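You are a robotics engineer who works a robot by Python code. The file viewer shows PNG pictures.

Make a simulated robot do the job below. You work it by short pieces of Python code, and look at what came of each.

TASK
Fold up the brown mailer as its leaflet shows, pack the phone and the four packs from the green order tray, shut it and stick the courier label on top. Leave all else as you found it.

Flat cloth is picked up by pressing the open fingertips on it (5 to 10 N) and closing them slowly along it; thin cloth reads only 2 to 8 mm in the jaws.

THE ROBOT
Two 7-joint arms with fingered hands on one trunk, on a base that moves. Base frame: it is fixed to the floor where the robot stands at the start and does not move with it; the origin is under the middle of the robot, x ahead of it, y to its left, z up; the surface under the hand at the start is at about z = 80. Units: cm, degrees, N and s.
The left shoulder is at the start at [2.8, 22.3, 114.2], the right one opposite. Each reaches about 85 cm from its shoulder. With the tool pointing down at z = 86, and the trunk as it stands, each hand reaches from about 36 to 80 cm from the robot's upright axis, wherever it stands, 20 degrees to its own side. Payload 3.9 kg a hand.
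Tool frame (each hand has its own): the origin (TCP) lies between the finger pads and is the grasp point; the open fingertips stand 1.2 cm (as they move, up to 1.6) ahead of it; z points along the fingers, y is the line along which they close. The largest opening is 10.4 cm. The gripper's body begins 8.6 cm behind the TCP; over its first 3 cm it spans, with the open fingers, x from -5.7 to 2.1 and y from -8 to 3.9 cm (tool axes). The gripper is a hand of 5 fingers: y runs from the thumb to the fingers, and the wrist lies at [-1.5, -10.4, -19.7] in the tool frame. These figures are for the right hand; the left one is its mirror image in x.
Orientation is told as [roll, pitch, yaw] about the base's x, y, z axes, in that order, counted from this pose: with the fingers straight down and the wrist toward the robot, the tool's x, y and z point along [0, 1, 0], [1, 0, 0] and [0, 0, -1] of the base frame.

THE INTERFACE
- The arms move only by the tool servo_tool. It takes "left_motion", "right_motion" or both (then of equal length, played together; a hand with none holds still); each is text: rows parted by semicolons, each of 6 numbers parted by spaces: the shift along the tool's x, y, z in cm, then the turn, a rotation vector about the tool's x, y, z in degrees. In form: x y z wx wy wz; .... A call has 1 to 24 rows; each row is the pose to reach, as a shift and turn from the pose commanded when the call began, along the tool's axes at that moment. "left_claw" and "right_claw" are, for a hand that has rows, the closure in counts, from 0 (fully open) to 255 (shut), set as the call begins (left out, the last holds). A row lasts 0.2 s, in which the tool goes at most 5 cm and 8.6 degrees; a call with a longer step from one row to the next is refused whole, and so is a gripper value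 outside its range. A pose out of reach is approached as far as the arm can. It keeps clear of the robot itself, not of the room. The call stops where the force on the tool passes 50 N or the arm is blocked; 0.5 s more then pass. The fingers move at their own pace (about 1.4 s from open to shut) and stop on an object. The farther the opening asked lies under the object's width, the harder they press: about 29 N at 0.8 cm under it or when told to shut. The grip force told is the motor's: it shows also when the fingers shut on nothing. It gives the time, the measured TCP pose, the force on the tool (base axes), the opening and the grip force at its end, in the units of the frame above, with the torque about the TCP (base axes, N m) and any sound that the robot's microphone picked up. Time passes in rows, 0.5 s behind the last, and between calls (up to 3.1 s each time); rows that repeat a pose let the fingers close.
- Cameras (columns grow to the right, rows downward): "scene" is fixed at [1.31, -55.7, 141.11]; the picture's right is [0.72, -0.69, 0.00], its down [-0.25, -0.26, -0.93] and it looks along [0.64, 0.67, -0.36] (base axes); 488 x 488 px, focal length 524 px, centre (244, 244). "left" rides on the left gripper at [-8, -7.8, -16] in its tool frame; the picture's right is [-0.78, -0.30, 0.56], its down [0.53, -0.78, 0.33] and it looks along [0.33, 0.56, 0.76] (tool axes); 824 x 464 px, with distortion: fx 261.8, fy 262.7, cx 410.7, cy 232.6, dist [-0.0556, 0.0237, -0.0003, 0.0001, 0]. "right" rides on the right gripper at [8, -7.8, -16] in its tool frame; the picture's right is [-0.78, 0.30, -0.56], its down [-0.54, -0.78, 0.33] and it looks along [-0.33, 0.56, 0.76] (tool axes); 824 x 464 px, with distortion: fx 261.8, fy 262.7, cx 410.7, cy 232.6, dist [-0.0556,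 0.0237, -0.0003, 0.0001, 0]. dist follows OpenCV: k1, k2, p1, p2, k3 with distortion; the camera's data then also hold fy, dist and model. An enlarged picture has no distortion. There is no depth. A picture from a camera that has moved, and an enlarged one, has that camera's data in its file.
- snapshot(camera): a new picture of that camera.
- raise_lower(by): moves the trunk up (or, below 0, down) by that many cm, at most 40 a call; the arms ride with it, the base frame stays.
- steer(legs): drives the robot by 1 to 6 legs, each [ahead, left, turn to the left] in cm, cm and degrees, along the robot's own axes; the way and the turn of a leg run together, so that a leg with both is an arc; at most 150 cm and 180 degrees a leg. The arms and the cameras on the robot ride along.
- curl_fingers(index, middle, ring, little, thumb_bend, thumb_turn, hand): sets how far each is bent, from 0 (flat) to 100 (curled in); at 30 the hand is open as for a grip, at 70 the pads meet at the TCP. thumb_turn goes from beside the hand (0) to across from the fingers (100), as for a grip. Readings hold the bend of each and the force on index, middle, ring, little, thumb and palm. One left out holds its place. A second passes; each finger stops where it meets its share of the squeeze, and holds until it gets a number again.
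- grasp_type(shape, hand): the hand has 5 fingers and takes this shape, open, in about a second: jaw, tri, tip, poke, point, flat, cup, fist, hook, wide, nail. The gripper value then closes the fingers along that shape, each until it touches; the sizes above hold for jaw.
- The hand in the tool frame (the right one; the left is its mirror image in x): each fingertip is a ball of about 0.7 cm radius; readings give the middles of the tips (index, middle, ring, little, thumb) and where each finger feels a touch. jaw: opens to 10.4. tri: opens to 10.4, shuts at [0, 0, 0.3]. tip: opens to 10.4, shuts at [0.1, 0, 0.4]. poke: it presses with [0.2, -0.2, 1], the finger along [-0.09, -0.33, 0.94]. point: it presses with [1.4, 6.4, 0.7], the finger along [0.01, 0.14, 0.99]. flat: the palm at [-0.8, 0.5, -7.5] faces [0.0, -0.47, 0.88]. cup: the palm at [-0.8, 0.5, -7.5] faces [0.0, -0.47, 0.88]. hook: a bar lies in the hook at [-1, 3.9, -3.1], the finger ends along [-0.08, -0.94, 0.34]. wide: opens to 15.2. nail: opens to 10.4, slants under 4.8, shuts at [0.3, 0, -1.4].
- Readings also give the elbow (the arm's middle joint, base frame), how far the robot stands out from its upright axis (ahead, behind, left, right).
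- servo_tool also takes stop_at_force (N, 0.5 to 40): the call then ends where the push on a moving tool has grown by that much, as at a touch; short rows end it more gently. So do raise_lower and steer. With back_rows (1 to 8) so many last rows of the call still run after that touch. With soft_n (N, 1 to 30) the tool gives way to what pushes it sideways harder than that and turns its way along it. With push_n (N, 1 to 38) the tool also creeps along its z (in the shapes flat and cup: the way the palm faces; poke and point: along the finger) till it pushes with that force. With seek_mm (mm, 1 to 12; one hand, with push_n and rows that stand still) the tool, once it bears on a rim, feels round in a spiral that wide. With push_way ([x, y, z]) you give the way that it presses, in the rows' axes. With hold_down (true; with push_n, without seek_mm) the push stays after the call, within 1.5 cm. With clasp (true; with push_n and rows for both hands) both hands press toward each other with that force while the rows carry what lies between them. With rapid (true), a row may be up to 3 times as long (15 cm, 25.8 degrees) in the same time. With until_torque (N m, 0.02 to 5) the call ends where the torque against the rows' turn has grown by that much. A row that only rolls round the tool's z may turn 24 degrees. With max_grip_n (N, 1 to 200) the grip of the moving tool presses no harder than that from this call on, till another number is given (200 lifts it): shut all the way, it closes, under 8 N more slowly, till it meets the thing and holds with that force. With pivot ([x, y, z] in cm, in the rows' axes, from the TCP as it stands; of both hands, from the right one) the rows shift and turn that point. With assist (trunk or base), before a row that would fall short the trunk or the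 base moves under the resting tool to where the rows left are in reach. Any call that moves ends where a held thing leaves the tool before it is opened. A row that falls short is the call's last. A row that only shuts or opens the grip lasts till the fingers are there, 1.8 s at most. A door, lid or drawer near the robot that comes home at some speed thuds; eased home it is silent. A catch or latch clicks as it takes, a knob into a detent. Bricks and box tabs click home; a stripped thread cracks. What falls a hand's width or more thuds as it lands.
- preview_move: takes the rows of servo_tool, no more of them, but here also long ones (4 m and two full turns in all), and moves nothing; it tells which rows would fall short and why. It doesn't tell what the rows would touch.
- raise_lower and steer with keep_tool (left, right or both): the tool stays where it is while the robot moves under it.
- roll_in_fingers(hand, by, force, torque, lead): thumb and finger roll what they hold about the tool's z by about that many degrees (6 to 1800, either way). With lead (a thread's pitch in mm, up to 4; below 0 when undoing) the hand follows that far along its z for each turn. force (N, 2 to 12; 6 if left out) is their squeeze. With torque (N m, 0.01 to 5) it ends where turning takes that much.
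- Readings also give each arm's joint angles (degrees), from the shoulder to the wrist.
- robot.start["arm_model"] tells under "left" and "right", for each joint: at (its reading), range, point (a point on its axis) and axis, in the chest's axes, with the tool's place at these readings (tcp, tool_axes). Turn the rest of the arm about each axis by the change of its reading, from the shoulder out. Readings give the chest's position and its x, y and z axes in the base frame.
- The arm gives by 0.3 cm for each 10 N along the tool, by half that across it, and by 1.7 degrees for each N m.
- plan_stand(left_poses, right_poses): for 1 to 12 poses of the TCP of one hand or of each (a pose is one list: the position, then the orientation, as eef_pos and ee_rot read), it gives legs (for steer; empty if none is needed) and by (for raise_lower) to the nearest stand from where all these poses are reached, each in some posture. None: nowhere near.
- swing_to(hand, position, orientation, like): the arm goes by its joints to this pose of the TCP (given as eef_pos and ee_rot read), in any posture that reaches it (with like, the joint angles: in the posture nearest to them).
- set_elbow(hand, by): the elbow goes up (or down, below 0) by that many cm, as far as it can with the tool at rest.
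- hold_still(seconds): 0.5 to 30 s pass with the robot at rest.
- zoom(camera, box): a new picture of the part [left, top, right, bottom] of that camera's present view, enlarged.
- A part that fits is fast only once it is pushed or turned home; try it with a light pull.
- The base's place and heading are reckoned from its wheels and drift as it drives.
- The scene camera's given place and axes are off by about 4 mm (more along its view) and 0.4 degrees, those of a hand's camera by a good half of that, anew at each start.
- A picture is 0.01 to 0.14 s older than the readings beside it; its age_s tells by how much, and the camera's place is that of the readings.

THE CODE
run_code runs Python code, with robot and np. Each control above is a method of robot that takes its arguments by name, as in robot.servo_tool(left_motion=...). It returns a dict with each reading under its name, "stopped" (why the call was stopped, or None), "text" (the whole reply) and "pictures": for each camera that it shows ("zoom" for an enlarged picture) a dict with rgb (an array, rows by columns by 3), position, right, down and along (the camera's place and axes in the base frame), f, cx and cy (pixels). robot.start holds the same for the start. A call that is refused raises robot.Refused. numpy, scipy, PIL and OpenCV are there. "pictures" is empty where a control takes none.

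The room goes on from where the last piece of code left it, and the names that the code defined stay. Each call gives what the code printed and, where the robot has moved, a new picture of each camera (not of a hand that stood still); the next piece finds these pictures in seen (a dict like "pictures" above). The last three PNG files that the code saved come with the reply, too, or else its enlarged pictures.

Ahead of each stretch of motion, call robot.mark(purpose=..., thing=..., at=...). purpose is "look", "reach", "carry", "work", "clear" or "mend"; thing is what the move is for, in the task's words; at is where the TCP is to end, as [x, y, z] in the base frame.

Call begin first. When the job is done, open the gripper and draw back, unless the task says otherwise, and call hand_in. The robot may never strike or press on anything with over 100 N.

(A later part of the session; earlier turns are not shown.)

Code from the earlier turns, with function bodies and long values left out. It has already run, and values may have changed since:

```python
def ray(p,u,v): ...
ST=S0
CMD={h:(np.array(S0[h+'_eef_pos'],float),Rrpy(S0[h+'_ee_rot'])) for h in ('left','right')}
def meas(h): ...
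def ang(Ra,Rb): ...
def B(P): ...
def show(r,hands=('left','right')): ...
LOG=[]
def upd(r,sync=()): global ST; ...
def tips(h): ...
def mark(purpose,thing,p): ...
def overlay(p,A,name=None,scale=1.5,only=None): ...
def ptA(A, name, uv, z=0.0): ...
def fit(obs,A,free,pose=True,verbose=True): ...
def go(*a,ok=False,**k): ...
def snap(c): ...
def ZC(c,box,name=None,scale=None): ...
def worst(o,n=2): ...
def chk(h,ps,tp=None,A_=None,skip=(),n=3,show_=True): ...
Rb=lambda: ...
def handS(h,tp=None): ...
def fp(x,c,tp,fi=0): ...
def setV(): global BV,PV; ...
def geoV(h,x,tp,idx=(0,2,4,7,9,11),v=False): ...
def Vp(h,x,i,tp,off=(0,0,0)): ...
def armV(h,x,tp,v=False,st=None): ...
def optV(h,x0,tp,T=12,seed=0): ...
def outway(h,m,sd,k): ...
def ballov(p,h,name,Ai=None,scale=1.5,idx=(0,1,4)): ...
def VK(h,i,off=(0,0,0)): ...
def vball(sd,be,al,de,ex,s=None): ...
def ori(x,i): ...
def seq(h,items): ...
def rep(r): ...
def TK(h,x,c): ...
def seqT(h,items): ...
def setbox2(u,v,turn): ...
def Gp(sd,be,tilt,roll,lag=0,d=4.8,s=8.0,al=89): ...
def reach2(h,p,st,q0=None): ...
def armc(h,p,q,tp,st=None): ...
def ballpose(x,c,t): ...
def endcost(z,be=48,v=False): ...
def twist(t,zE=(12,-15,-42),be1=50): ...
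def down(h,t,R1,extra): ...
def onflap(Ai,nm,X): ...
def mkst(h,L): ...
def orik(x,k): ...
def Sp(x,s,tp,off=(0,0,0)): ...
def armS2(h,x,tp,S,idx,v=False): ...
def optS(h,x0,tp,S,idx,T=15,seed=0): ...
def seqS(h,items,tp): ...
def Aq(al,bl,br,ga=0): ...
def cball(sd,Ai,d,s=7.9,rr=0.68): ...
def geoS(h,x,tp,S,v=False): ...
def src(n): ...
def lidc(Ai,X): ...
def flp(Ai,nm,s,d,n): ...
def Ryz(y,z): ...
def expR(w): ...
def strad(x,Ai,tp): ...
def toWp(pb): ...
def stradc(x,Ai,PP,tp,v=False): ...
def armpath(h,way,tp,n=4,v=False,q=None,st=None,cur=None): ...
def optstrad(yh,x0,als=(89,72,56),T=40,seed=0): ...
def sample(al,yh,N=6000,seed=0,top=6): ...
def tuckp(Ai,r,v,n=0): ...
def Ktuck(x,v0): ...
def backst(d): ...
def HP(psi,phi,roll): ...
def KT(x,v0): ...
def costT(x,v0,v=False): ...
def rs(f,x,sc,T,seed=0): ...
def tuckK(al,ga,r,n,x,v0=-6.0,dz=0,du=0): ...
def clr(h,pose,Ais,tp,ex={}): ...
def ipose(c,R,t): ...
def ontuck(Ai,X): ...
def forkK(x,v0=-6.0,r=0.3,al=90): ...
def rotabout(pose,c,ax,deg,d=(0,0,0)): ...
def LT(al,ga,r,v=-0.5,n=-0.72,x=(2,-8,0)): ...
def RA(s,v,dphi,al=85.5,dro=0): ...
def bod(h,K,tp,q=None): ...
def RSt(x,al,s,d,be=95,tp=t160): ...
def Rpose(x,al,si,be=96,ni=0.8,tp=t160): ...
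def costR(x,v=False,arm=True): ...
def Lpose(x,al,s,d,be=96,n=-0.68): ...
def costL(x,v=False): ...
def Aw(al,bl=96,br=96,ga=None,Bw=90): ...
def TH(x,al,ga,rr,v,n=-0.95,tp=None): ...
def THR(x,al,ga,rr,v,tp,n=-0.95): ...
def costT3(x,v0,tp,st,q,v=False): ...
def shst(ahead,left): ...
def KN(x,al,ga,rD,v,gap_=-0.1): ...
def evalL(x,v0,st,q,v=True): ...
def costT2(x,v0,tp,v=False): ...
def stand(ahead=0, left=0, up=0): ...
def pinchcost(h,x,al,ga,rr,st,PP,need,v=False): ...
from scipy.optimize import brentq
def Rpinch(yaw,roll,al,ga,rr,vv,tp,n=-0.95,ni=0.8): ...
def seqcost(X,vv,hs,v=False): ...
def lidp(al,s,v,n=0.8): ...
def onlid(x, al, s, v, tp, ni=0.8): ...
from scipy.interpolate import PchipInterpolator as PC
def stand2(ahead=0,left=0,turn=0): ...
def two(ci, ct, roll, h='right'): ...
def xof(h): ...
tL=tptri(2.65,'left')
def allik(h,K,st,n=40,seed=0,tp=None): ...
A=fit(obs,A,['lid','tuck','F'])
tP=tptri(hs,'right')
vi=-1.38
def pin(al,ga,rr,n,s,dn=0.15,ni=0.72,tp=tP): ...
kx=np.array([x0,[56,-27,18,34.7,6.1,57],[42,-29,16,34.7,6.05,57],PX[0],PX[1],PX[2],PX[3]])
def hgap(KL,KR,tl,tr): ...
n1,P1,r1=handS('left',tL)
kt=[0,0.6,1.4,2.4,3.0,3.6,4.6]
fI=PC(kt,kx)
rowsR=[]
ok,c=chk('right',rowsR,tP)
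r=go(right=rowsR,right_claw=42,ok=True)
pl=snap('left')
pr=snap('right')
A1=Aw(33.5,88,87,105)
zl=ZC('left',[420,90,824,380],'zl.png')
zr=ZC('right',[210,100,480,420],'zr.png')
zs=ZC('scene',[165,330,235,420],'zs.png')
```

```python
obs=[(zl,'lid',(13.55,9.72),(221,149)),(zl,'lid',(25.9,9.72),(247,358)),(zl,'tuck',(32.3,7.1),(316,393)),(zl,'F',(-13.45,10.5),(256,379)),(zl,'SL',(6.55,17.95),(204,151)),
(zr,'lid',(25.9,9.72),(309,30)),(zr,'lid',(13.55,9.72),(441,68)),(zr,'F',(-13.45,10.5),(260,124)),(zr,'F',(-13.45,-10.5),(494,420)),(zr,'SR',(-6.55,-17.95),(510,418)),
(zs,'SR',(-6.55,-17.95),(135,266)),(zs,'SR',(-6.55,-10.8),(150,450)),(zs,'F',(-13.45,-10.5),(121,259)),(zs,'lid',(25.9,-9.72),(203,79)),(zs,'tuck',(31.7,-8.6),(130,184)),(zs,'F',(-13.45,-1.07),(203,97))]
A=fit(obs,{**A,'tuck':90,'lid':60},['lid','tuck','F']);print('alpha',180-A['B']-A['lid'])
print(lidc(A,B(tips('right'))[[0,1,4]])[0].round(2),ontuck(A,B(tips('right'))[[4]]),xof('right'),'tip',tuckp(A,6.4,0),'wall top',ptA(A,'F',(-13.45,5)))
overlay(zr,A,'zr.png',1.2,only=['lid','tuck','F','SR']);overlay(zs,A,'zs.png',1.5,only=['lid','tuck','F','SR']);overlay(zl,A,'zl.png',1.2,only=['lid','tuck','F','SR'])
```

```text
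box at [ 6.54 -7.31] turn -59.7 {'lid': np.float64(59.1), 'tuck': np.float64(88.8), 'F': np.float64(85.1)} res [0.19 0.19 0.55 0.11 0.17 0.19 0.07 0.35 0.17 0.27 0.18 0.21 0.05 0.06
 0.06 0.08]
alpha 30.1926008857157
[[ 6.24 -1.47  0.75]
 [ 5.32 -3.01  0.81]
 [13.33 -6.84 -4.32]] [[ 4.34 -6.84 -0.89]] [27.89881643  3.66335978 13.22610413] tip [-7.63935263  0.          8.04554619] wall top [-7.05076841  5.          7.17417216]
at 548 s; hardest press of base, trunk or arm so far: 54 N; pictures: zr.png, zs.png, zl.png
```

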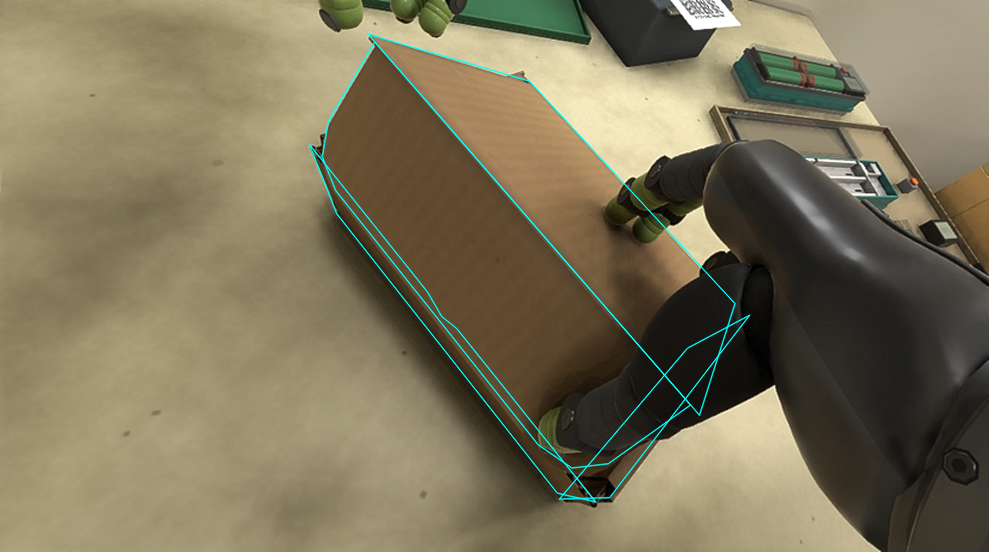

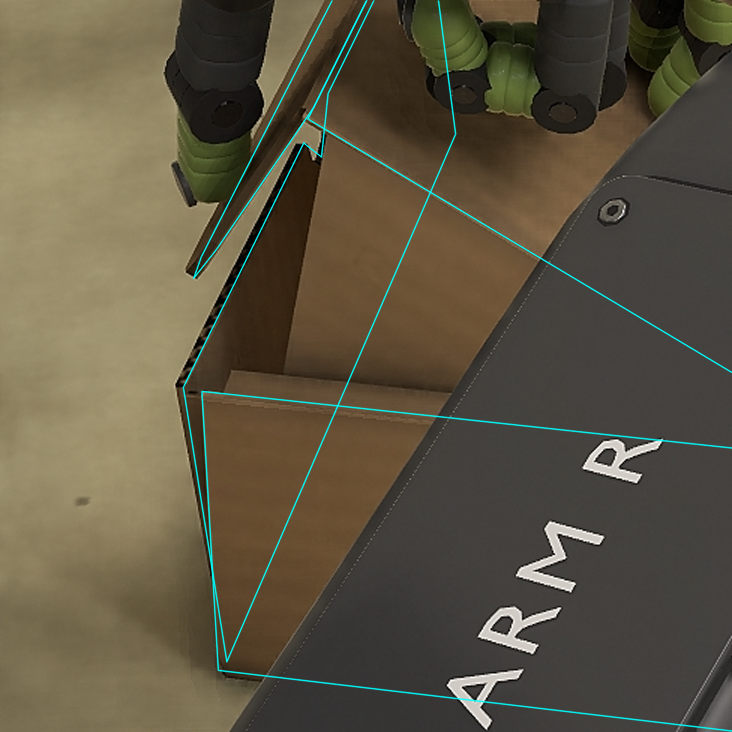

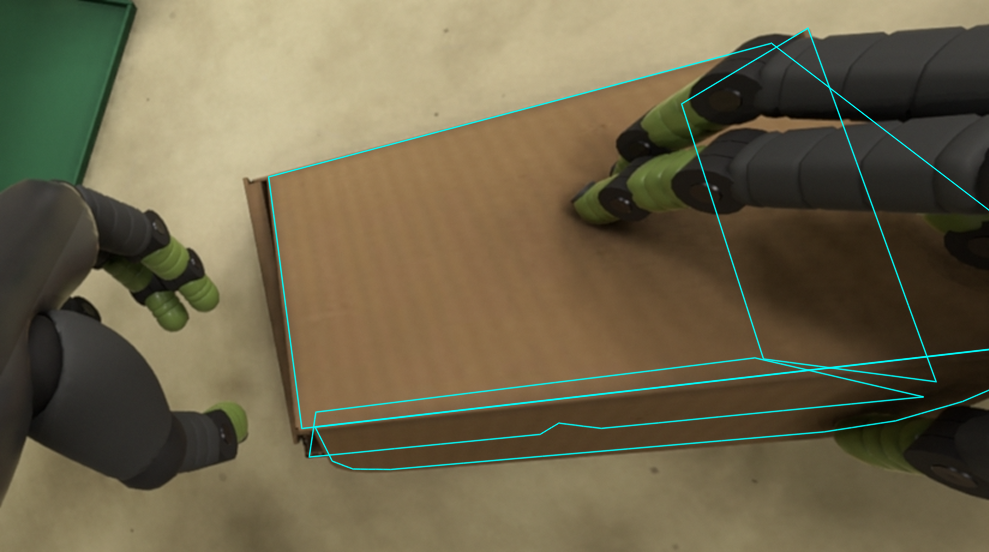

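```python
print(ST['right_bend'],ST['right_fingertips'])
for r in LOG[::-1]:
    pass
dat=sorted({(round(r['right_bend'][4] if not isinstance(r['right_bend'],dict) else 0),)+tuple(np.round(r['right_fingertips'][4],1)) for r in LOG if 'right_bend' in r and r.get('right_shape') in('tri',None,'fingers','curl')})
print(dat[:60])
m=meas('right');al=180-A['B']-A['lid']
for dy in (1.0,1.3,1.6,1.9):
    c=B(m[0]+m[1]@(np.array(ST['right_fingertips'][4])+[0,dy,0]))
    ga=brentq(lambda g_:ontuck(Aw(al+.5,88,87,g_),[c])[0][2]+0.89,70,130);Ai=Aw(al+.5,88,87,ga);print(dy,c.round(2),round(ga,1),ontuck(Ai,[c]).round(2),tuckp(Ai,6.4,0).round(2))
```

```text
[36.0, 36.0, 95.0, 96.0, 35.0, 98.0] [[0.89, 5.12, 0.37], [-0.9, 5.13, 0.38], [-2.48, -0.7, -5.64], [-3.66, -0.84, -6.26], [0.0, -5.08, 0.38]]
[(28, np.float64(-0.0), np.float64(-6.1), np.float64(0.1)), (30, np.float64(0.0), np.float64(-5.9), np.float64(0.2)), (34, np.float64(0.0), np.float64(-5.6), np.float64(0.3)), (35, np.float64(0.0), np.float64(-5.1), np.float64(0.4)), (39, np.float64(-0.1), np.float64(-5.1), np.float64(0.2)), (39, np.float64(-0.1), np.float64(-4.9), np.float64(0.3)), (43, np.float64(0.1), np.float64(-4.0), np.float64(0.4)), (43, np.float64(0.1), np.float64(-3.8), np.float64(0.3)), (43, np.float64(0.3), np.float64(-3.7), np.float64(0.4)), (47, np.float64(0.0), np.float64(-3.8), np.float64(0.2)), (49, np.float64(0.5), np.float64(-1.9), np.float64(0.3)), (50, np.float64(0.5), np.float64(-1.9), np.float64(0.3)), (54, np.float64(-0.0), np.float64(-2.9), np.float64(0.2)), (54, np.float64(0.0), np.float64(-2.9), np.float64(0.3)), (54, np.float64(-0.0), np.float64(-2.8), np.float64(0.3)), (55, np.float64(-0.1), np.float64(-2.8), np.float64(0.3)), (55, np.float64(-0.0), np.float64(-2.9), np.float64(0.3)), (55, np.float64(0.1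), np.float64(-3.2), np.float64(0.3)), (55, np.float64(0.2), np.float64(-3.3), np.float64(0.3)), (56, np.float64(-0.1), np.float64(-2.7), np.float64(0.3)), (65, np.float64(-0.0), np.float64(-1.4), np.float64(0.3)), (66, np.float64(0.0), np.float64(-1.3), np.float64(0.3)), (67, np.float64(-0.0), np.float64(-1.1), np.float64(0.2)), (69, np.float64(-0.0), np.float64(-0.4), np.float64(-0.0)), (70, np.float64(-0.1), np.float64(-0.5), np.float64(0.2)), (71, np.float64(-0.0), np.float64(-0.6), np.float64(0.2)), (71, np.float64(0.4), np.float64(-0.7), np.float64(0.3)), (74, np.float64(-0.0), np.float64(-0.1), np.float64(0.1)), (75, np.float64(0.2), np.float64(0.3), np.float64(-0.1))]
1.0 [-6.43 -6.39 10.33] 98.9 [[ 3.88 -6.39 -0.89]] [-6.55  0.    7.66]
1.3 [-6.17 -6.26 10.35] 102.7 [[ 3.72 -6.26 -0.89]] [-6.15  0.    7.52]
1.6 [-5.9  -6.12 10.36] 106.6 [[ 3.56 -6.12 -0.89]] [-5.73  0.    7.4 ]
1.9 [-5.63 -5.98 10.38] 110.8 [[ 3.43 -5.98 -0.89]] [-5.27  0.    7.3 ]
at 548 s; hardest press of base, trunk or arm so far: 54 N; pictures: none, as the robot has not moved
```

```python
mark('work','brown mailer tuck',CMD['right'][0])
r=robot.curl_fingers(hand='right',thumb_bend=47);upd(r);show(r,['right']);rep(r);print(ST['right_bend'])
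A1=Aw(30.7,88,87,104)
zl=ZC('left',[420,90,824,380]);zr=ZC('right',[210,100,480,420]);zs=ZC('scene',[165,330,235,420])
overlay(zr,A1,'zr.png',1.2,only=['lid','tuck','F','SR']);overlay(zs,A1,'zs.png',1.5,only=['lid','tuck','F','SR']);overlay(zl,A1,'zl.png',1.2,only=['lid','tuck','F','SR'])
```

```text
t 548.8 stopped=None
 R box[-2.74 -4.62 10.94] rot[13.0, -3.6, -27.7] F[0.4, 2.1, 3.4] T[0.01, -0.01, -0.12] open 8.08 grip 2.1 ff[1.0, 0.6, 0.1, 0.1, 2.2, 0.1]
    q[ 128  -10  -95   90 -106   95  -52] elbow[39.85, -24.62, 113.25]
 extra {'left_mean force': [-0.11, 0.17, -0.06], 'right_mean force': [-0.75, 1.15, 2.66], 'right_touch': [[0.88, 4.77, 0.91], [-0.68, 4.83, 1.05], None, None, [-0.24, -4.0, 0.51]], 'hardest press of base, trunk or arm so far': '54 N', 'stops so far': 1}
[[-0.91, 2.59, 0.4], [0.87, 2.58, 0.41], [2.53, -0.72, -5.53], [3.57, -0.83, -6.13], [0.02, -2.87, 0.29]] [[0.89, 5.12, 0.37], [-0.84, 4.92, 0.35], [-2.48, -0.7, -5.64], [-3.66, -0.84, -6.26], [0.08, -4.56, 0.24]]
[[ 0.93 13.   10.7 ]
 [-4.16 12.39 12.81]] [[ 1.41 -1.46 11.1 ]
 [-6.85 -6.55 10.44]] None [[0.88, 4.77, 0.91], [-0.68, 4.83, 1.05], None, None, [-0.24, -4.0, 0.51]]
mean F box [-0.2   0.01 -0.06] [-1.37  0.06  2.66]
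[36.0, 37.0, 95.0, 96.0, 44.0, 98.0]
at 549 s; hardest press of base, trunk or arm so far: 54 N; pictures: scene, right, zr.png, zs.png, zl.png
```

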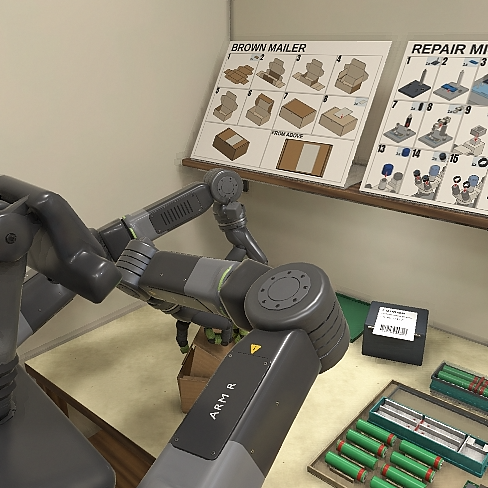

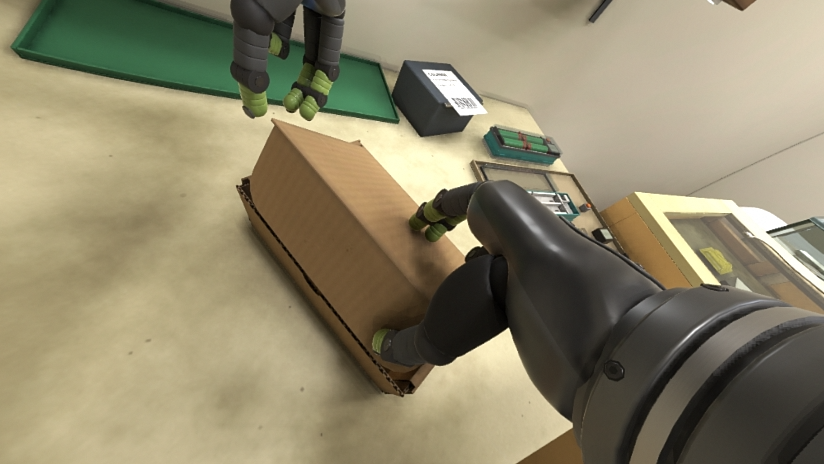

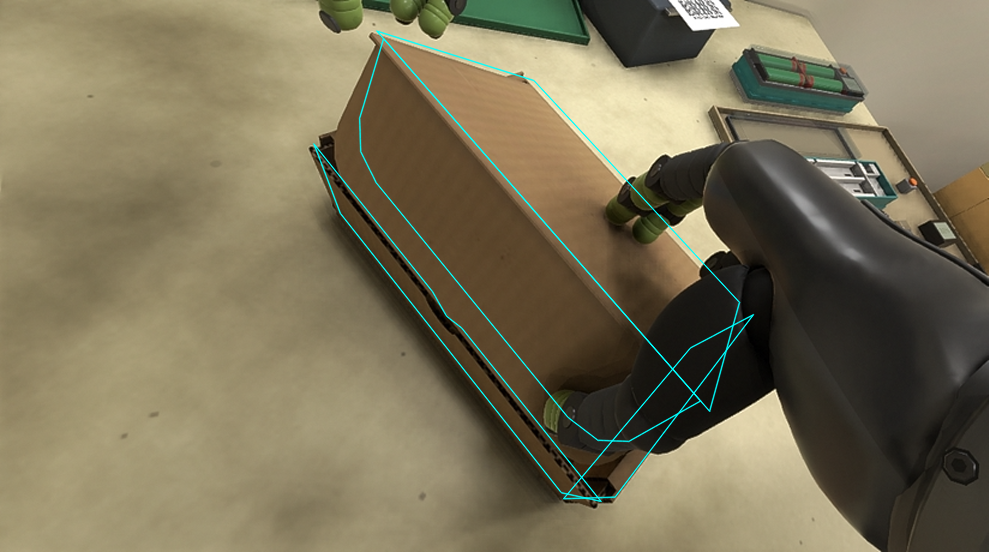

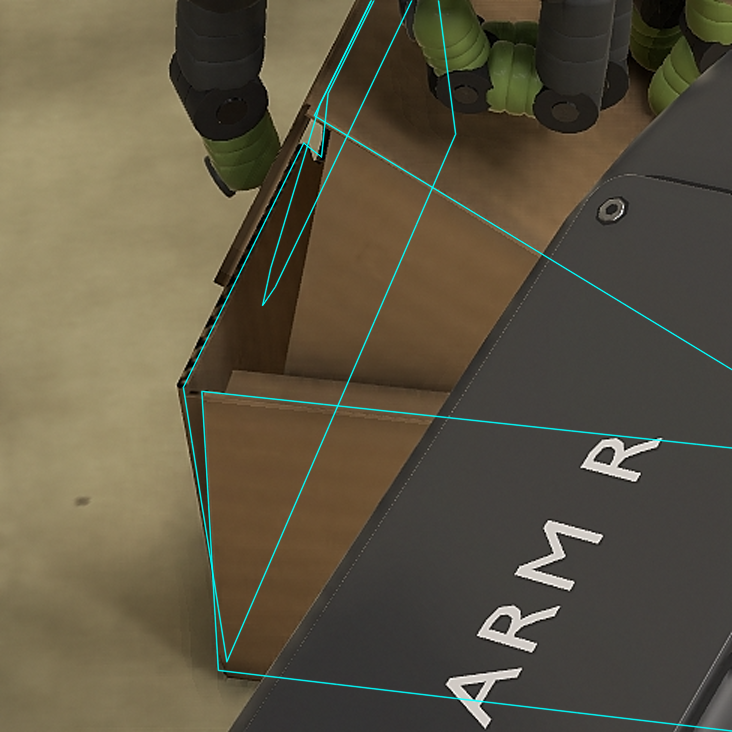

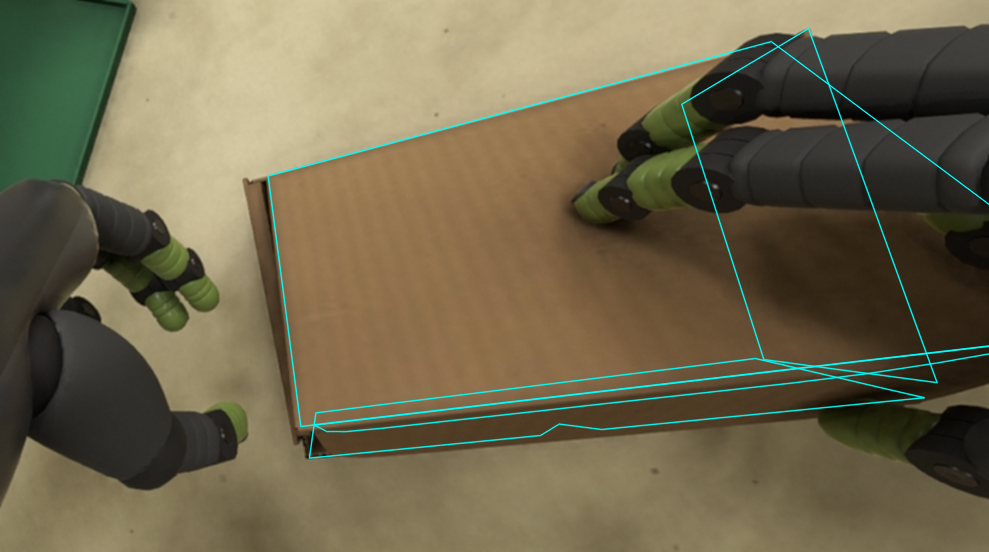

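```python
r=robot.curl_fingers(hand='right',thumb_bend=56);upd(r);show(r,['right']);rep(r);print(ST['right_bend'])
zl=ZC('left',[420,90,824,380]);zr=ZC('right',[210,100,480,420]);zs=ZC('scene',[165,330,235,420])
c=B(tips('right'))[4];ga=brentq(lambda g_:ontuck(Aw(30.7,88,87,g_),[c])[0][2]+0.89,70,130);print(ga);A1=Aw(30.7,88,87,ga)
overlay(zr,A1,'zr.png',1.2,only=['lid','tuck','F','SR']);overlay(zs,A1,'zs.png',1.5,only=['lid','tuck','F','SR'])
```

```text
t 549.9 stopped=None
 R box[-2.74 -4.66 11.05] rot[13.0, -3.8, -27.6] F[-1.2, 0.6, 4.4] T[-0.07, -0.17, -0.11] open 7.05 grip 3.6 ff[2.0, 1.9, 0.1, 0.0, 3.3, 0.0]
    q[ 129  -10  -95   90 -106   95  -52] elbow[39.85, -24.62, 113.25]
 extra {'left_mean force': [0.13, 0.18, -0.07], 'right_mean force': [-1.14, 0.73, 3.35], 'right_touch': [[0.92, 4.81, 0.85], [-0.49, 5.01, 1.05], None, None, [-0.39, -2.89, 0.57]], 'hardest press of base, trunk or arm so far': '54 N', 'stops so far': 1}
[[-0.91, 2.59, 0.4], [0.87, 2.58, 0.41], [2.53, -0.72, -5.53], [3.57, -0.83, -6.13], [0.02, -2.87, 0.29]] [[0.89, 5.12, 0.37], [-0.92, 5.09, 0.43], [-2.48, -0.7, -5.64], [-3.66, -0.84, -6.26], [0.02, -3.42, 0.43]]
[[ 0.91 12.99 10.72]
 [-4.18 12.38 12.83]] [[ 1.4  -1.49 11.23]
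 [-5.81 -6.08 10.41]] None [[0.92, 4.81, 0.85], [-0.49, 5.01, 1.05], None, None, [-0.39, -2.89, 0.57]]
mean F box [-0.07  0.21 -0.07] [-1.26 -0.5   3.35]
[36.0, 36.0, 95.0, 96.0, 45.0, 100.0]
107.8873848950479
at 550 s; hardest press of base, trunk or arm so far: 54 N; pictures: scene, right, zr.png, zs.png
```

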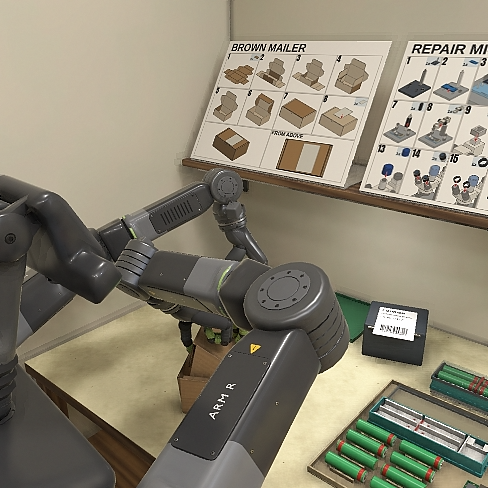

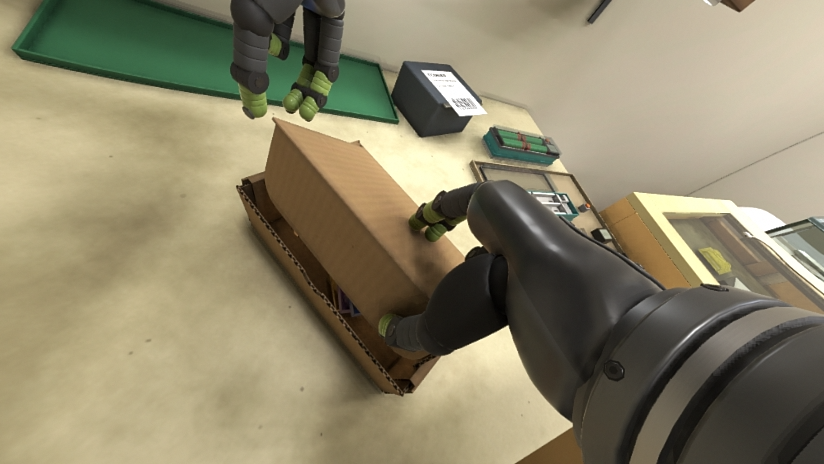

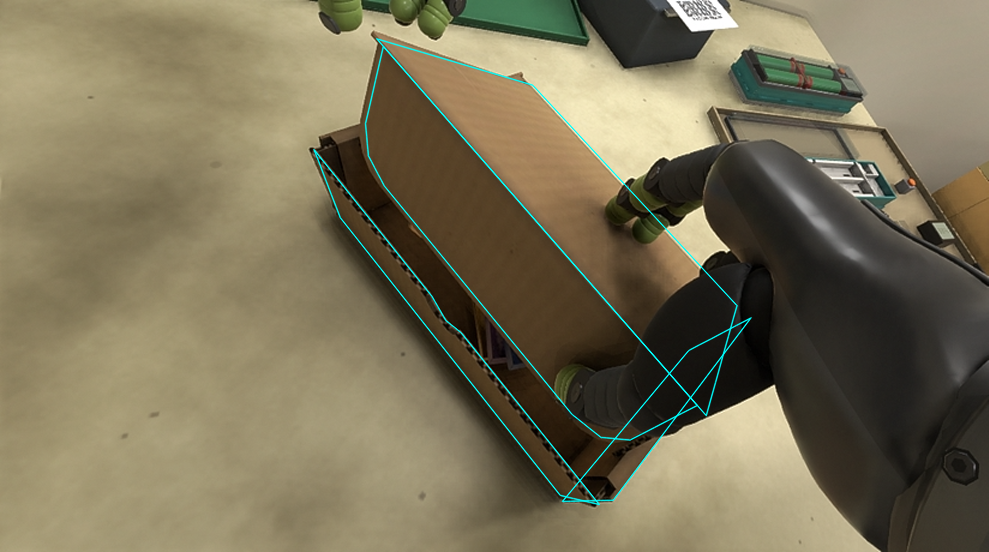

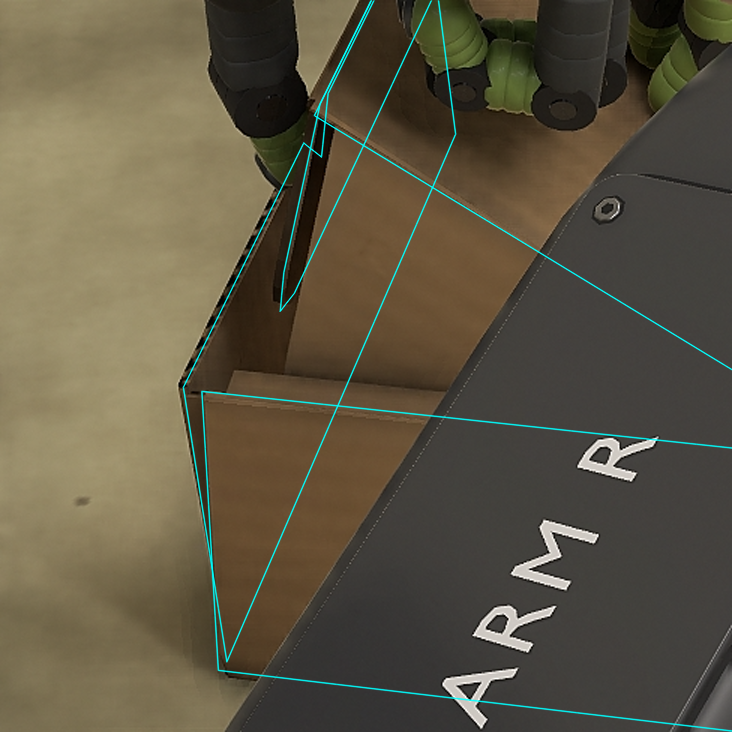

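```python
zr2=ZC('right',[240,170,420,400],'zr.png')
for px in [(410/1.2,228/1.2),(487/1.2,362/1.2)]:
    o,d=ray(zr,*px);print([B(o+d*(80+z-o[2])/d[2]).round(1) for z in (2,3,4,5,6)])
print(lidc(Aw(31.3),B(tips('right'))[[0,1,4]])[0].round(2),xof('right'))
```

```text
[array([-4.1,  6.9,  2. ]), array([-4.5,  6.4,  3. ]), array([-4.8,  6. ,  4. ]), array([-5.1,  5.5,  5. ]), array([-5.5,  5.1,  6. ])]
[array([-5.5, -2.4,  2. ]), array([-5.8, -2.5,  3. ]), array([-6.1, -2.6,  4. ]), array([-6.4, -2.7,  5. ]), array([-6.6, -2.8,  6. ])]
[[ 6.36 -1.49  0.73]
 [ 5.44 -3.05  0.75]
 [12.09 -6.08 -3.71]] [27.89881643  3.66335978 13.22610413]
at 550 s; hardest press of base, trunk or arm so far: 54 N; pictures: zr.png
```

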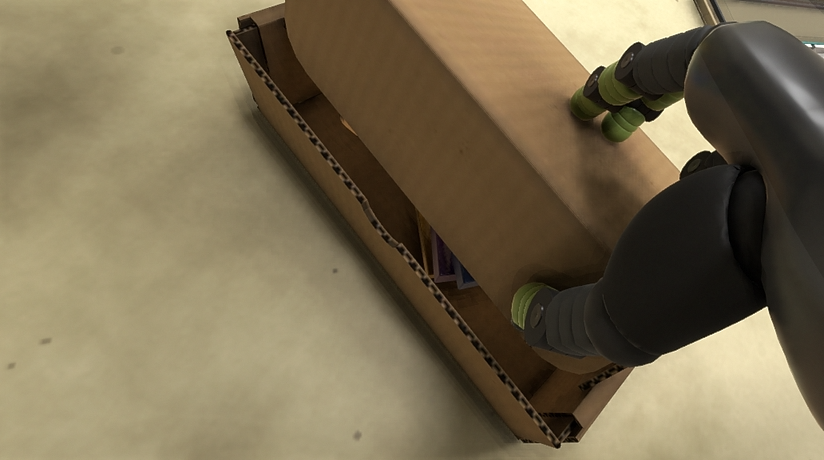

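```python
tN=np.array(ST['right_fingertips']);tN[1]=[-0.9,5.12,0.38];SEP=np.linalg.norm(tN[0]-tN[4]);vi=-1.49
xa=np.r_[xof('right'),31.3,6.36,108];off=CMD['right'][0]-fp(xa[:3],lidp(31.3,6.36,vi,0.73),tN,0)[0];print('off',(Rb().T@off).round(2))
xb,ct=pin(27.5,106,3.55,-0.89,6.3,dn=0.03,ni=0.73,tp=tN);xc,ct2=pin(23.5,102,3.5,-0.89,6.25,dn=0.03,ni=0.73,tp=tN);print(xb.round(1),ct.round(2),xc.round(1),ct2.round(2))
fI=PC([0,0.6,1.4],np.array([xa,xb,xc]));rowsR=[]
for t in np.arange(0.2,1.41,0.2):
    x=fI(t);K=fp(x[:3],lidp(x[3],x[4],vi,0.73),tN,0);Ai=Aw(x[3],88,87,x[5]);rowsR.append((K[0]+off,K[1]))
    print(x.round(1),ontuck(Ai,[B(K[0]+K[1]@tN[4])])[0].round(2),tuckp(Ai,6.4,0).round(2),worst({k:v for k,v in clr('right',K,[Ai],tN).items() if k not in('lid/index','lid/middle','tuck/thumb')},3))
ok,c=chk('right',rowsR,tN);assert ok and c>2
mark('work','brown mailer lid',rowsR[-1][0])
r=go(right=rowsR,ok=True);rep(r);print(r['stopped'],ST['right_finger forces'])
zr=ZC('right',[210,100,480,420]);zs=ZC('scene',[165,330,235,420]);A1=Aw(23.5,88,87,102)
overlay(zr,A1,'zr.png',1.2,only=['lid','tuck','F','SR']);overlay(zs,A1,'zs.png',1.5,only=['lid','tuck','F','SR'])
```

```text
off [-0.03  0.15 -0.17]
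[ 26.7   6.3  11.8  27.5   6.3 106. ] [-6.08 -5.88  9.7 ] [ 23.7   8.9   8.6  23.5   6.2 102. ] [-6.45 -5.48  8.97]
[ 27.6   4.6  12.9  30.    6.3 107.4] [ 3.57 -6.04 -0.9 ] [-5.64  0.    7.22] dR/ringM 1.5 F/thumb 2.2 SR/thumb 4.5
[ 27.2   5.5  12.4  28.7   6.3 106.8] [ 3.56 -5.96 -0.89] [-5.71  0.    6.96] dR/ringM 1.5 F/thumb 1.9 SR/thumb 4.4
[ 26.7   6.3  11.8  27.5   6.3 106. ] [ 3.55 -5.88 -0.89] [-5.78  0.    6.73] dR/ringM 1.5 F/thumb 1.7 SR/thumb 4.4
[ 26.2   7.   11.2  26.4   6.3 105.2] [ 3.54 -5.8  -0.89] [-5.86  0.    6.51] F/thumb 1.4 dR/ringM 1.6 SR/thumb 4.4
[ 25.5   7.7  10.4  25.4   6.3 104.2] [ 3.53 -5.7  -0.89] [-5.95  0.    6.31] F/thumb 1.2 dR/ringM 1.6 SR/thumb 4.4
[ 24.6   8.3   9.5  24.4   6.3 103.1] [ 3.51 -5.59 -0.89] [-6.05  0.    6.12] F/thumb 1.0 dR/ringM 1.7 SR/thumb 4.5
[ 23.7   8.9   8.6  23.5   6.2 102. ] [ 3.5  -5.48 -0.89] [-6.15  0.    5.95] F/thumb 0.9 dR/ringM 1.8 SR/thumb 4.5
  chk right l [ 127  -17  -97   82 -107  101  -52] e0.0 sw -115 el [ 39 -20 112] bin/upper 18.0 table/ring 18.5 btray2/middleM 20.2
  chk right m [ 129  -17  -99   82 -106  100  -52] e0.0 sw -117 el [ 39 -20 112] bin/upper 18.1 table/ring 18.5 btray2/middleM 20.2
  [right off [-0.08 -0.09  0.14] 0.2 deg]
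t 551.5 stopped=None
 R box[-3.35 -4.26  9.89] rot[8.7, -9.0, -32.2] F[-1.6, -0.3, 5.4] T[-0.07, -0.17, -0.06] open 7.06 grip 4.3 ff[3.2, 2.2, 0.0, 0.1, 2.7, 0.0]
    q[ 129  -17  -98   83 -105  100  -51] elbow[38.83, -20.33, 112.77]
 extra {'right_touch': [[0.92, 4.82, 0.85], [-0.61, 5.08, 1.09], None, None, [-0.38, -2.92, 0.55]], "right joints allow a turn about the tool's z of": [0.0, -100.0], 'hardest press of base, trunk or arm so far': '54 N', 'stops so far': 1}
[[-0.91, 2.59, 0.4], [0.87, 2.58, 0.41], [2.53, -0.72, -5.53], [3.57, -0.83, -6.13], [0.02, -2.87, 0.29]] [[0.87, 5.07, 0.53], [-0.92, 5.09, 0.43], [-2.48, -0.7, -5.64], [-3.66, -0.84, -6.26], [-0.23, -3.33, 0.41]]
[[ 0.89 12.98 10.73]
 [-4.2  12.37 12.84]] [[ 0.98 -1.47 10.3 ]
 [-6.27 -5.64  8.93]] None [[0.92, 4.82, 0.85], [-0.61, 5.08, 1.09], None, None, [-0.38, -2.92, 0.55]]
mean F box [ 0.5  -0.85 -0.7 ] [-0.69 -1.48  5.4 ]
None [3.2, 2.2, 0.0, 0.1, 2.7, 0.0]
at 552 s; hardest press of base, trunk or arm so far: 54 N; pictures: scene, right, zr.png, zs.png
```

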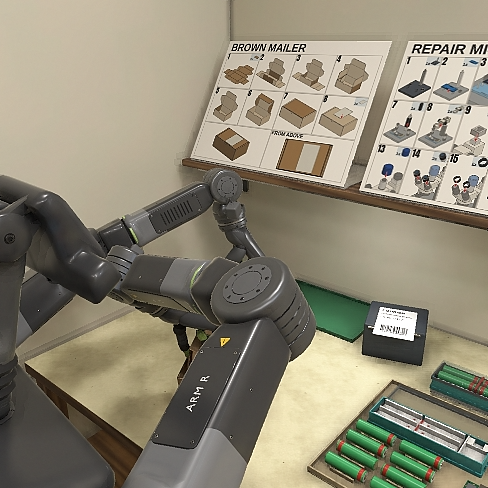

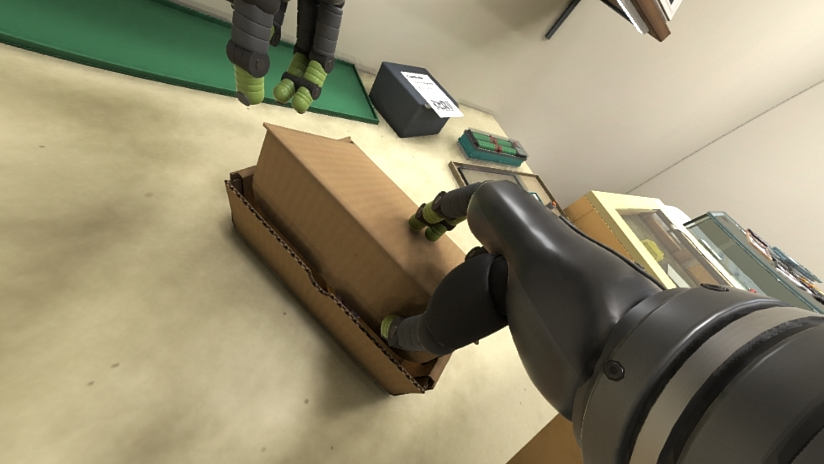

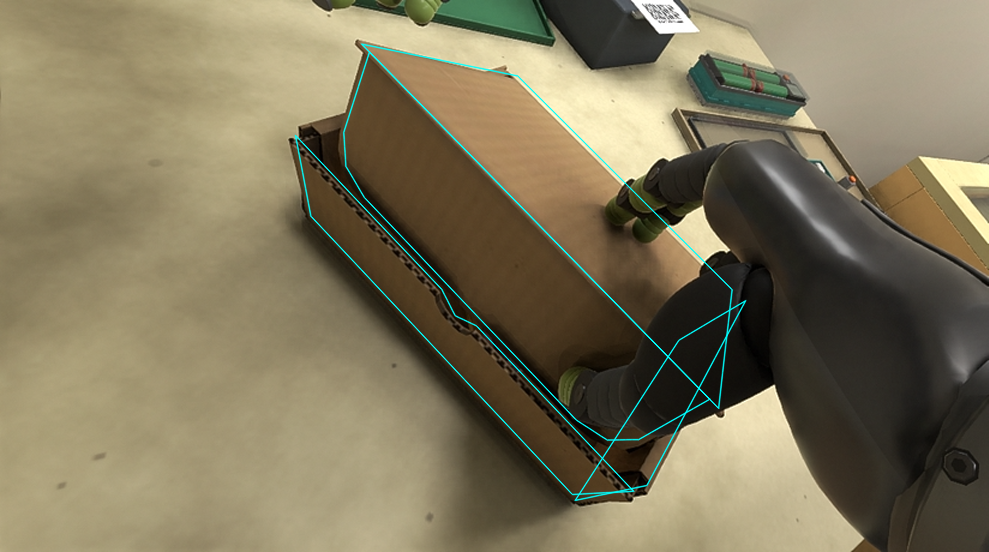

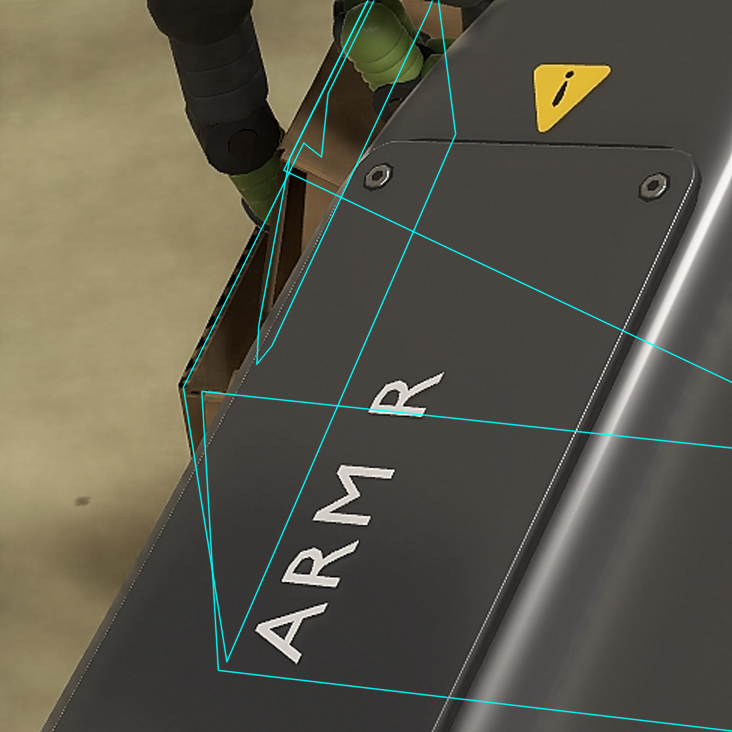

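```python
xa=np.r_[xof('right'),23.5,6.25,97]
fI=PC([0,0.6,1.6,2.6],np.array([xa,[25,2,9,21,6.25,96],[28,-4,6,10,6.25,91],[30,-7,3,-2.5,6.25,86]]));rowsR=[]
for t in np.arange(0.2,2.61,0.2):
    x=fI(t);K=onlid(x[:3],x[3],x[4],vi,tP,0.73);Ai=Aw(x[3],88,87,x[5]);rowsR.append((K[0]+off,K[1]))
    print(x.round(1),B(K[0]+K[1]@tP[4]).round(1),lidc(Ai,B(K[0]+tP[:2]@K[1].T))[0][:,2].round(2),worst({k:v for k,v in clr('right',K,[Ai],tP).items() if k not in('lid/index','lid/middle')},3))
ok,c=chk('right',rowsR,tP);print([hgap(CMD['left'],K,tL,tP) for K in rowsR[::4]])
```

```text
[24.1  6.2  8.9 23.   6.2 96.8] [-8.  -6.3  9.3] [0.73 0.74] tuck/thumb 1.1 F/thumb 1.3 dR/ringM 2.0
[24.5  3.9  9.  22.1  6.2 96.5] [-8.  -6.4  9.6] [0.73 0.73] tuck/thumb 1.2 F/thumb 1.6 dR/ringM 2.3
[25.   2.   9.  21.   6.2 96. ] [-8.  -6.5  9.9] [0.74 0.73] tuck/thumb 1.3 F/thumb 1.8 dR/ringM 2.5
[25.6  0.5  8.8 19.5  6.2 95.3] [-8.  -6.7 10. ] [0.75 0.73] tuck/thumb 1.3 F/thumb 1.9 dR/ringM 2.8
[26.2 -0.9  8.2 17.4  6.2 94.4] [-8.  -6.8 10.1] [0.76 0.73] tuck/thumb 1.3 F/thumb 2.0 dR/ringM 3.1
[26.8 -2.1  7.5 15.   6.2 93.2] [-8.  -6.9 10. ] [0.77 0.73] tuck/thumb 1.3 F/thumb 2.0 dR/thumb 3.1
[27.5 -3.1  6.7 12.5  6.2 92.1] [-8. -7. 10.] [0.78 0.73] tuck/thumb 1.3 F/thumb 1.9 dR/thumb 3.1
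[28.  -4.   6.  10.   6.2 91. ] [-8.  -7.1  9.9] [0.79 0.73] tuck/thumb 1.3 F/thumb 1.9 dR/thumb 3.0
[28.5 -4.8  5.4  7.6  6.2 90. ] [-8.1 -7.2  9.8] [0.8  0.73] tuck/thumb 1.4 F/thumb 1.8 dR/thumb 3.0
[28.9 -5.5  4.8  5.2  6.2 89. ] [-8.1 -7.2  9.7] [0.82 0.73] tuck/thumb 1.5 F/thumb 1.7 dR/thumb 3.1
[29.3 -6.1  4.2  2.7  6.2 88. ] [-8.1 -7.3  9.6] [0.84 0.73] F/thumb 1.6 tuck/thumb 1.7 dR/thumb 3.2
[29.7 -6.6  3.6  0.1  6.2 87. ] [-8.1 -7.3  9.4] [0.86 0.73] F/thumb 1.4 tuck/thumb 2.0 dR/thumb 3.3
[30.  -7.   3.  -2.5  6.2 86. ] [-8.1 -7.3  9.2] [0.88 0.73] F/thumb 1.3 tuck/thumb 2.3 SR/thumb 3.2
  chk right l [ 122  -12  -91   78 -101   97  -68] e0.0 sw -105 el [ 41 -23 110] bin/upper 17.9 table/ring 19.0 holder/elbow 19.0
  chk right m [124 -13 -94  78 -98  95 -68] e0.0 sw -108 el [ 40 -23 111] bin/upper 18.0 table/ring 19.0 holder/upper 19.9
[(np.float64(13.0), 'index', 'index'), (np.float64(11.9), 'cam', 'cam'), (np.float64(11.2), 'cam', 'cam'), (np.float64(11.0), 'cam', 'cam')]
at 552 s; hardest press of base, trunk or arm so far: 54 N; pictures: scene
```

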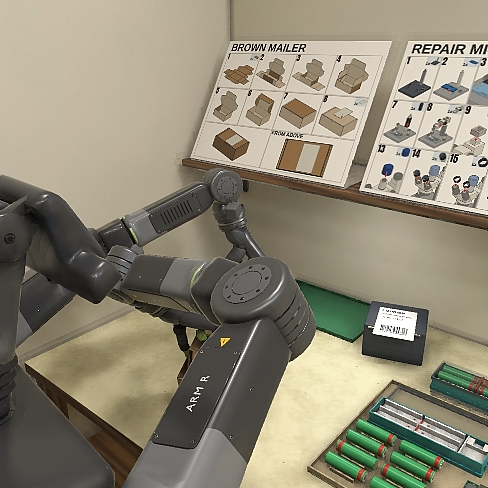

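```python
assert ok
mark('work','brown mailer lid',rowsR[-1][0])
r=go(right=rowsR,right_claw=42,stop_at_force=8,ok=True);rep(r);print(r['stopped'],r.get('heard'),ST['right_finger forces'])
zr=ZC('right',[200,100,520,440]);zs=ZC('scene',[150,290,290,430]);zl=ZC('left',[420,90,824,380]);A1=Aw(0,88,87,87)
overlay(zr,A1,'zr.png',1.2,only=['lid','F','SR']);overlay(zs,A1,'zs.png',1.5,only=['lid','F','SR']);overlay(zl,A1,'zl.png',1.2,only=['lid','F','SR'])
```

```text
[right resynced; off by [ 0.36 -0.22  1.79]]
t 553.6 stopped=stopped in row 8 (right hand): the force on the tool changed by as much as was asked; the commanded pose now lies on the row's line, as far along as the tool got
 R box[-3.31 -4.47 10.48] rot[7.5, 0.9, -28.0] F[0.1, 0.6, 0.0] T[0.01, 0.0, 0.01] open 8.94 grip 7.6 ff[0.0, 0.1, 0.0, 0.0, 0.0, 0.1]
    q[ 127  -12  -94   82 -101   97  -59] elbow[40.18, -23.2, 112.28]
 extra {"right joints allow a turn about the tool's z of": [20.0, -100.0], 'hardest press of base, trunk or arm so far': '54 N', 'stops so far': 1, 'stopped in row 8 (right hand)': "the force on the tool changed by as much as was asked; the commanded pose now lies on the row's line, as far along as the tool got"}
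[[-0.91, 2.59, 0.4], [0.87, 2.58, 0.41], [2.53, -0.72, -5.53], [3.57, -0.83, -6.13], [0.02, -2.87, 0.29]] [[0.79, 4.99, 0.5], [-0.92, 5.09, 0.43], [-2.48, -0.7, -5.64], [-3.66, -0.84, -6.26], [0.07, -4.99, 0.36]]
[[ 0.86 13.   10.75]
 [-4.22 12.39 12.86]] [[ 0.77 -1.48 10.01]
 [-7.84 -6.59 10.21]] None None
mean F box [ 0.23  0.33 -0.6 ] [-0.43  0.43  0.  ]
stopped in row 8 (right hand): the force on the tool changed by as much as was asked; the commanded pose now lies on the row's line, as far along as the tool got None [0.0, 0.1, 0.0, 0.0, 0.0, 0.1]
at 554 s; hardest press of base, trunk or arm so far: 54 N; pictures: scene, right, zr.png, zs.png, zl.png
```

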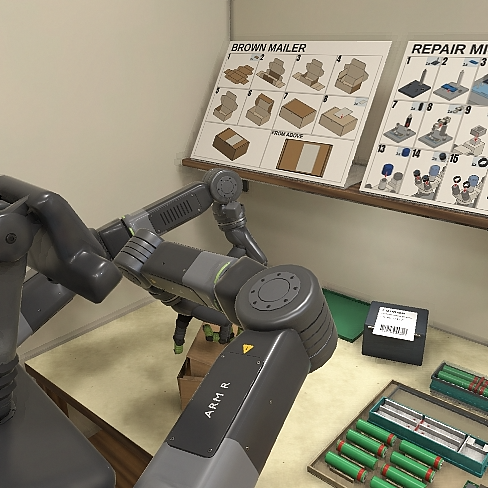

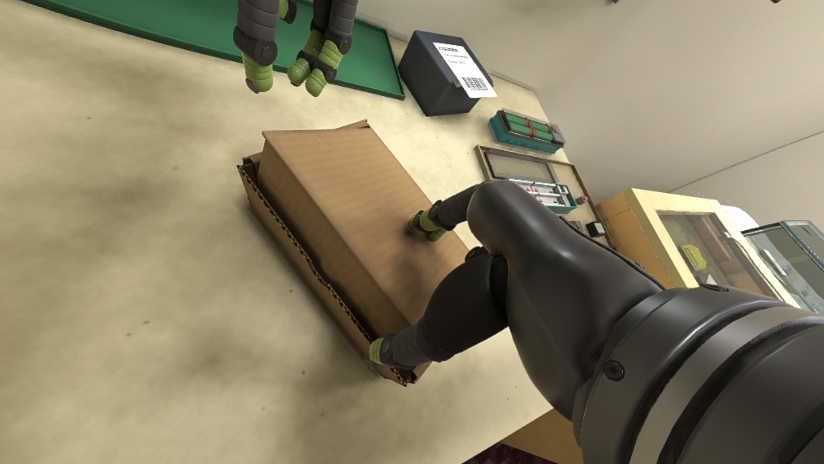

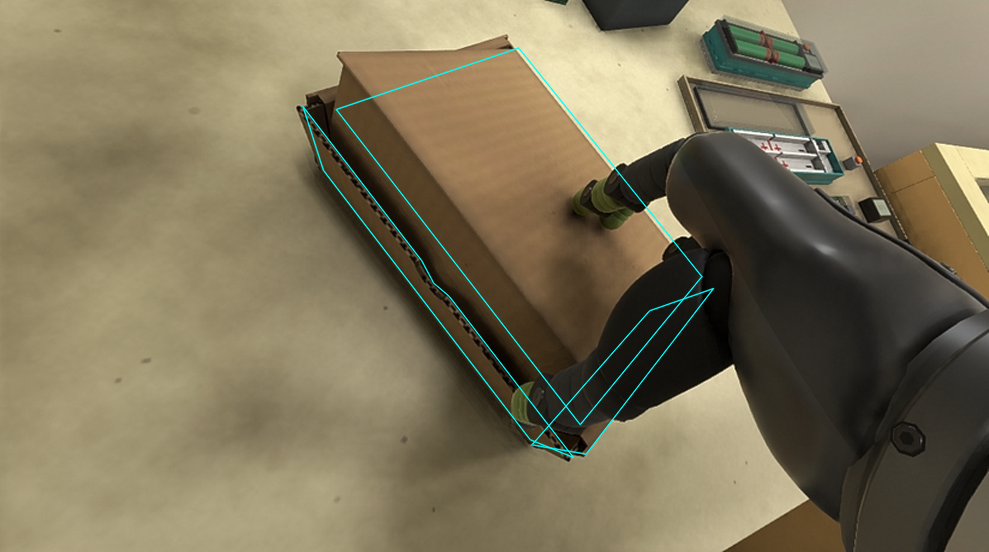

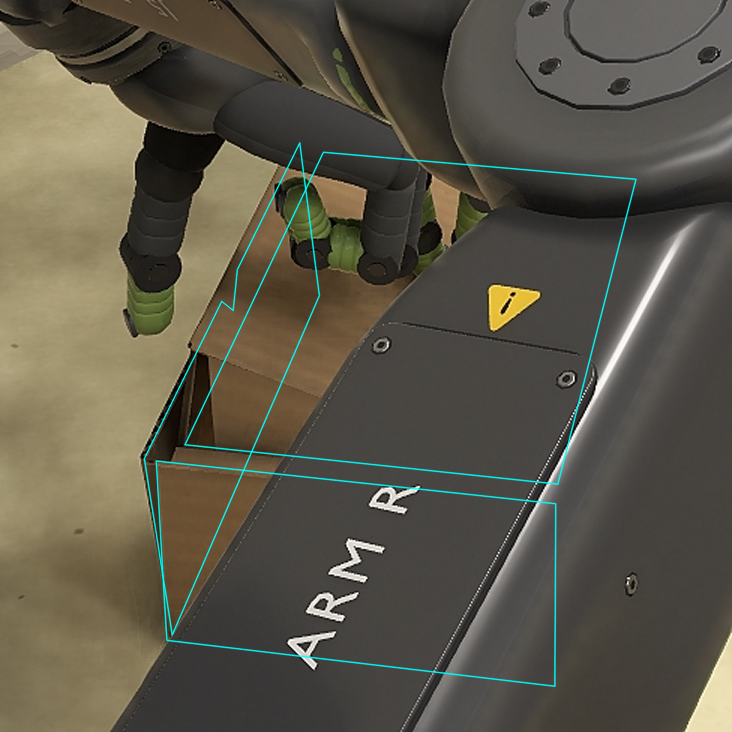

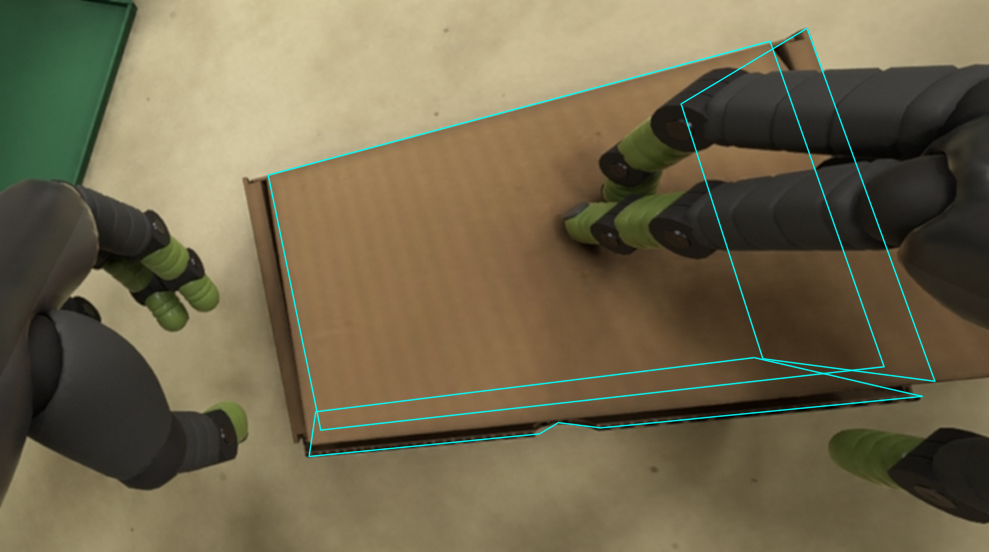

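```python
zs=ZC('scene',[170,345,220,395],'zs.png');zr=ZC('right',[225,130,430,395],'zr.png');zl=ZC('left',[430,160,640,350],'zl.png')
```

```text
at 554 s; hardest press of base, trunk or arm so far: 54 N; pictures: zs.png, zr.png, zl.png
```

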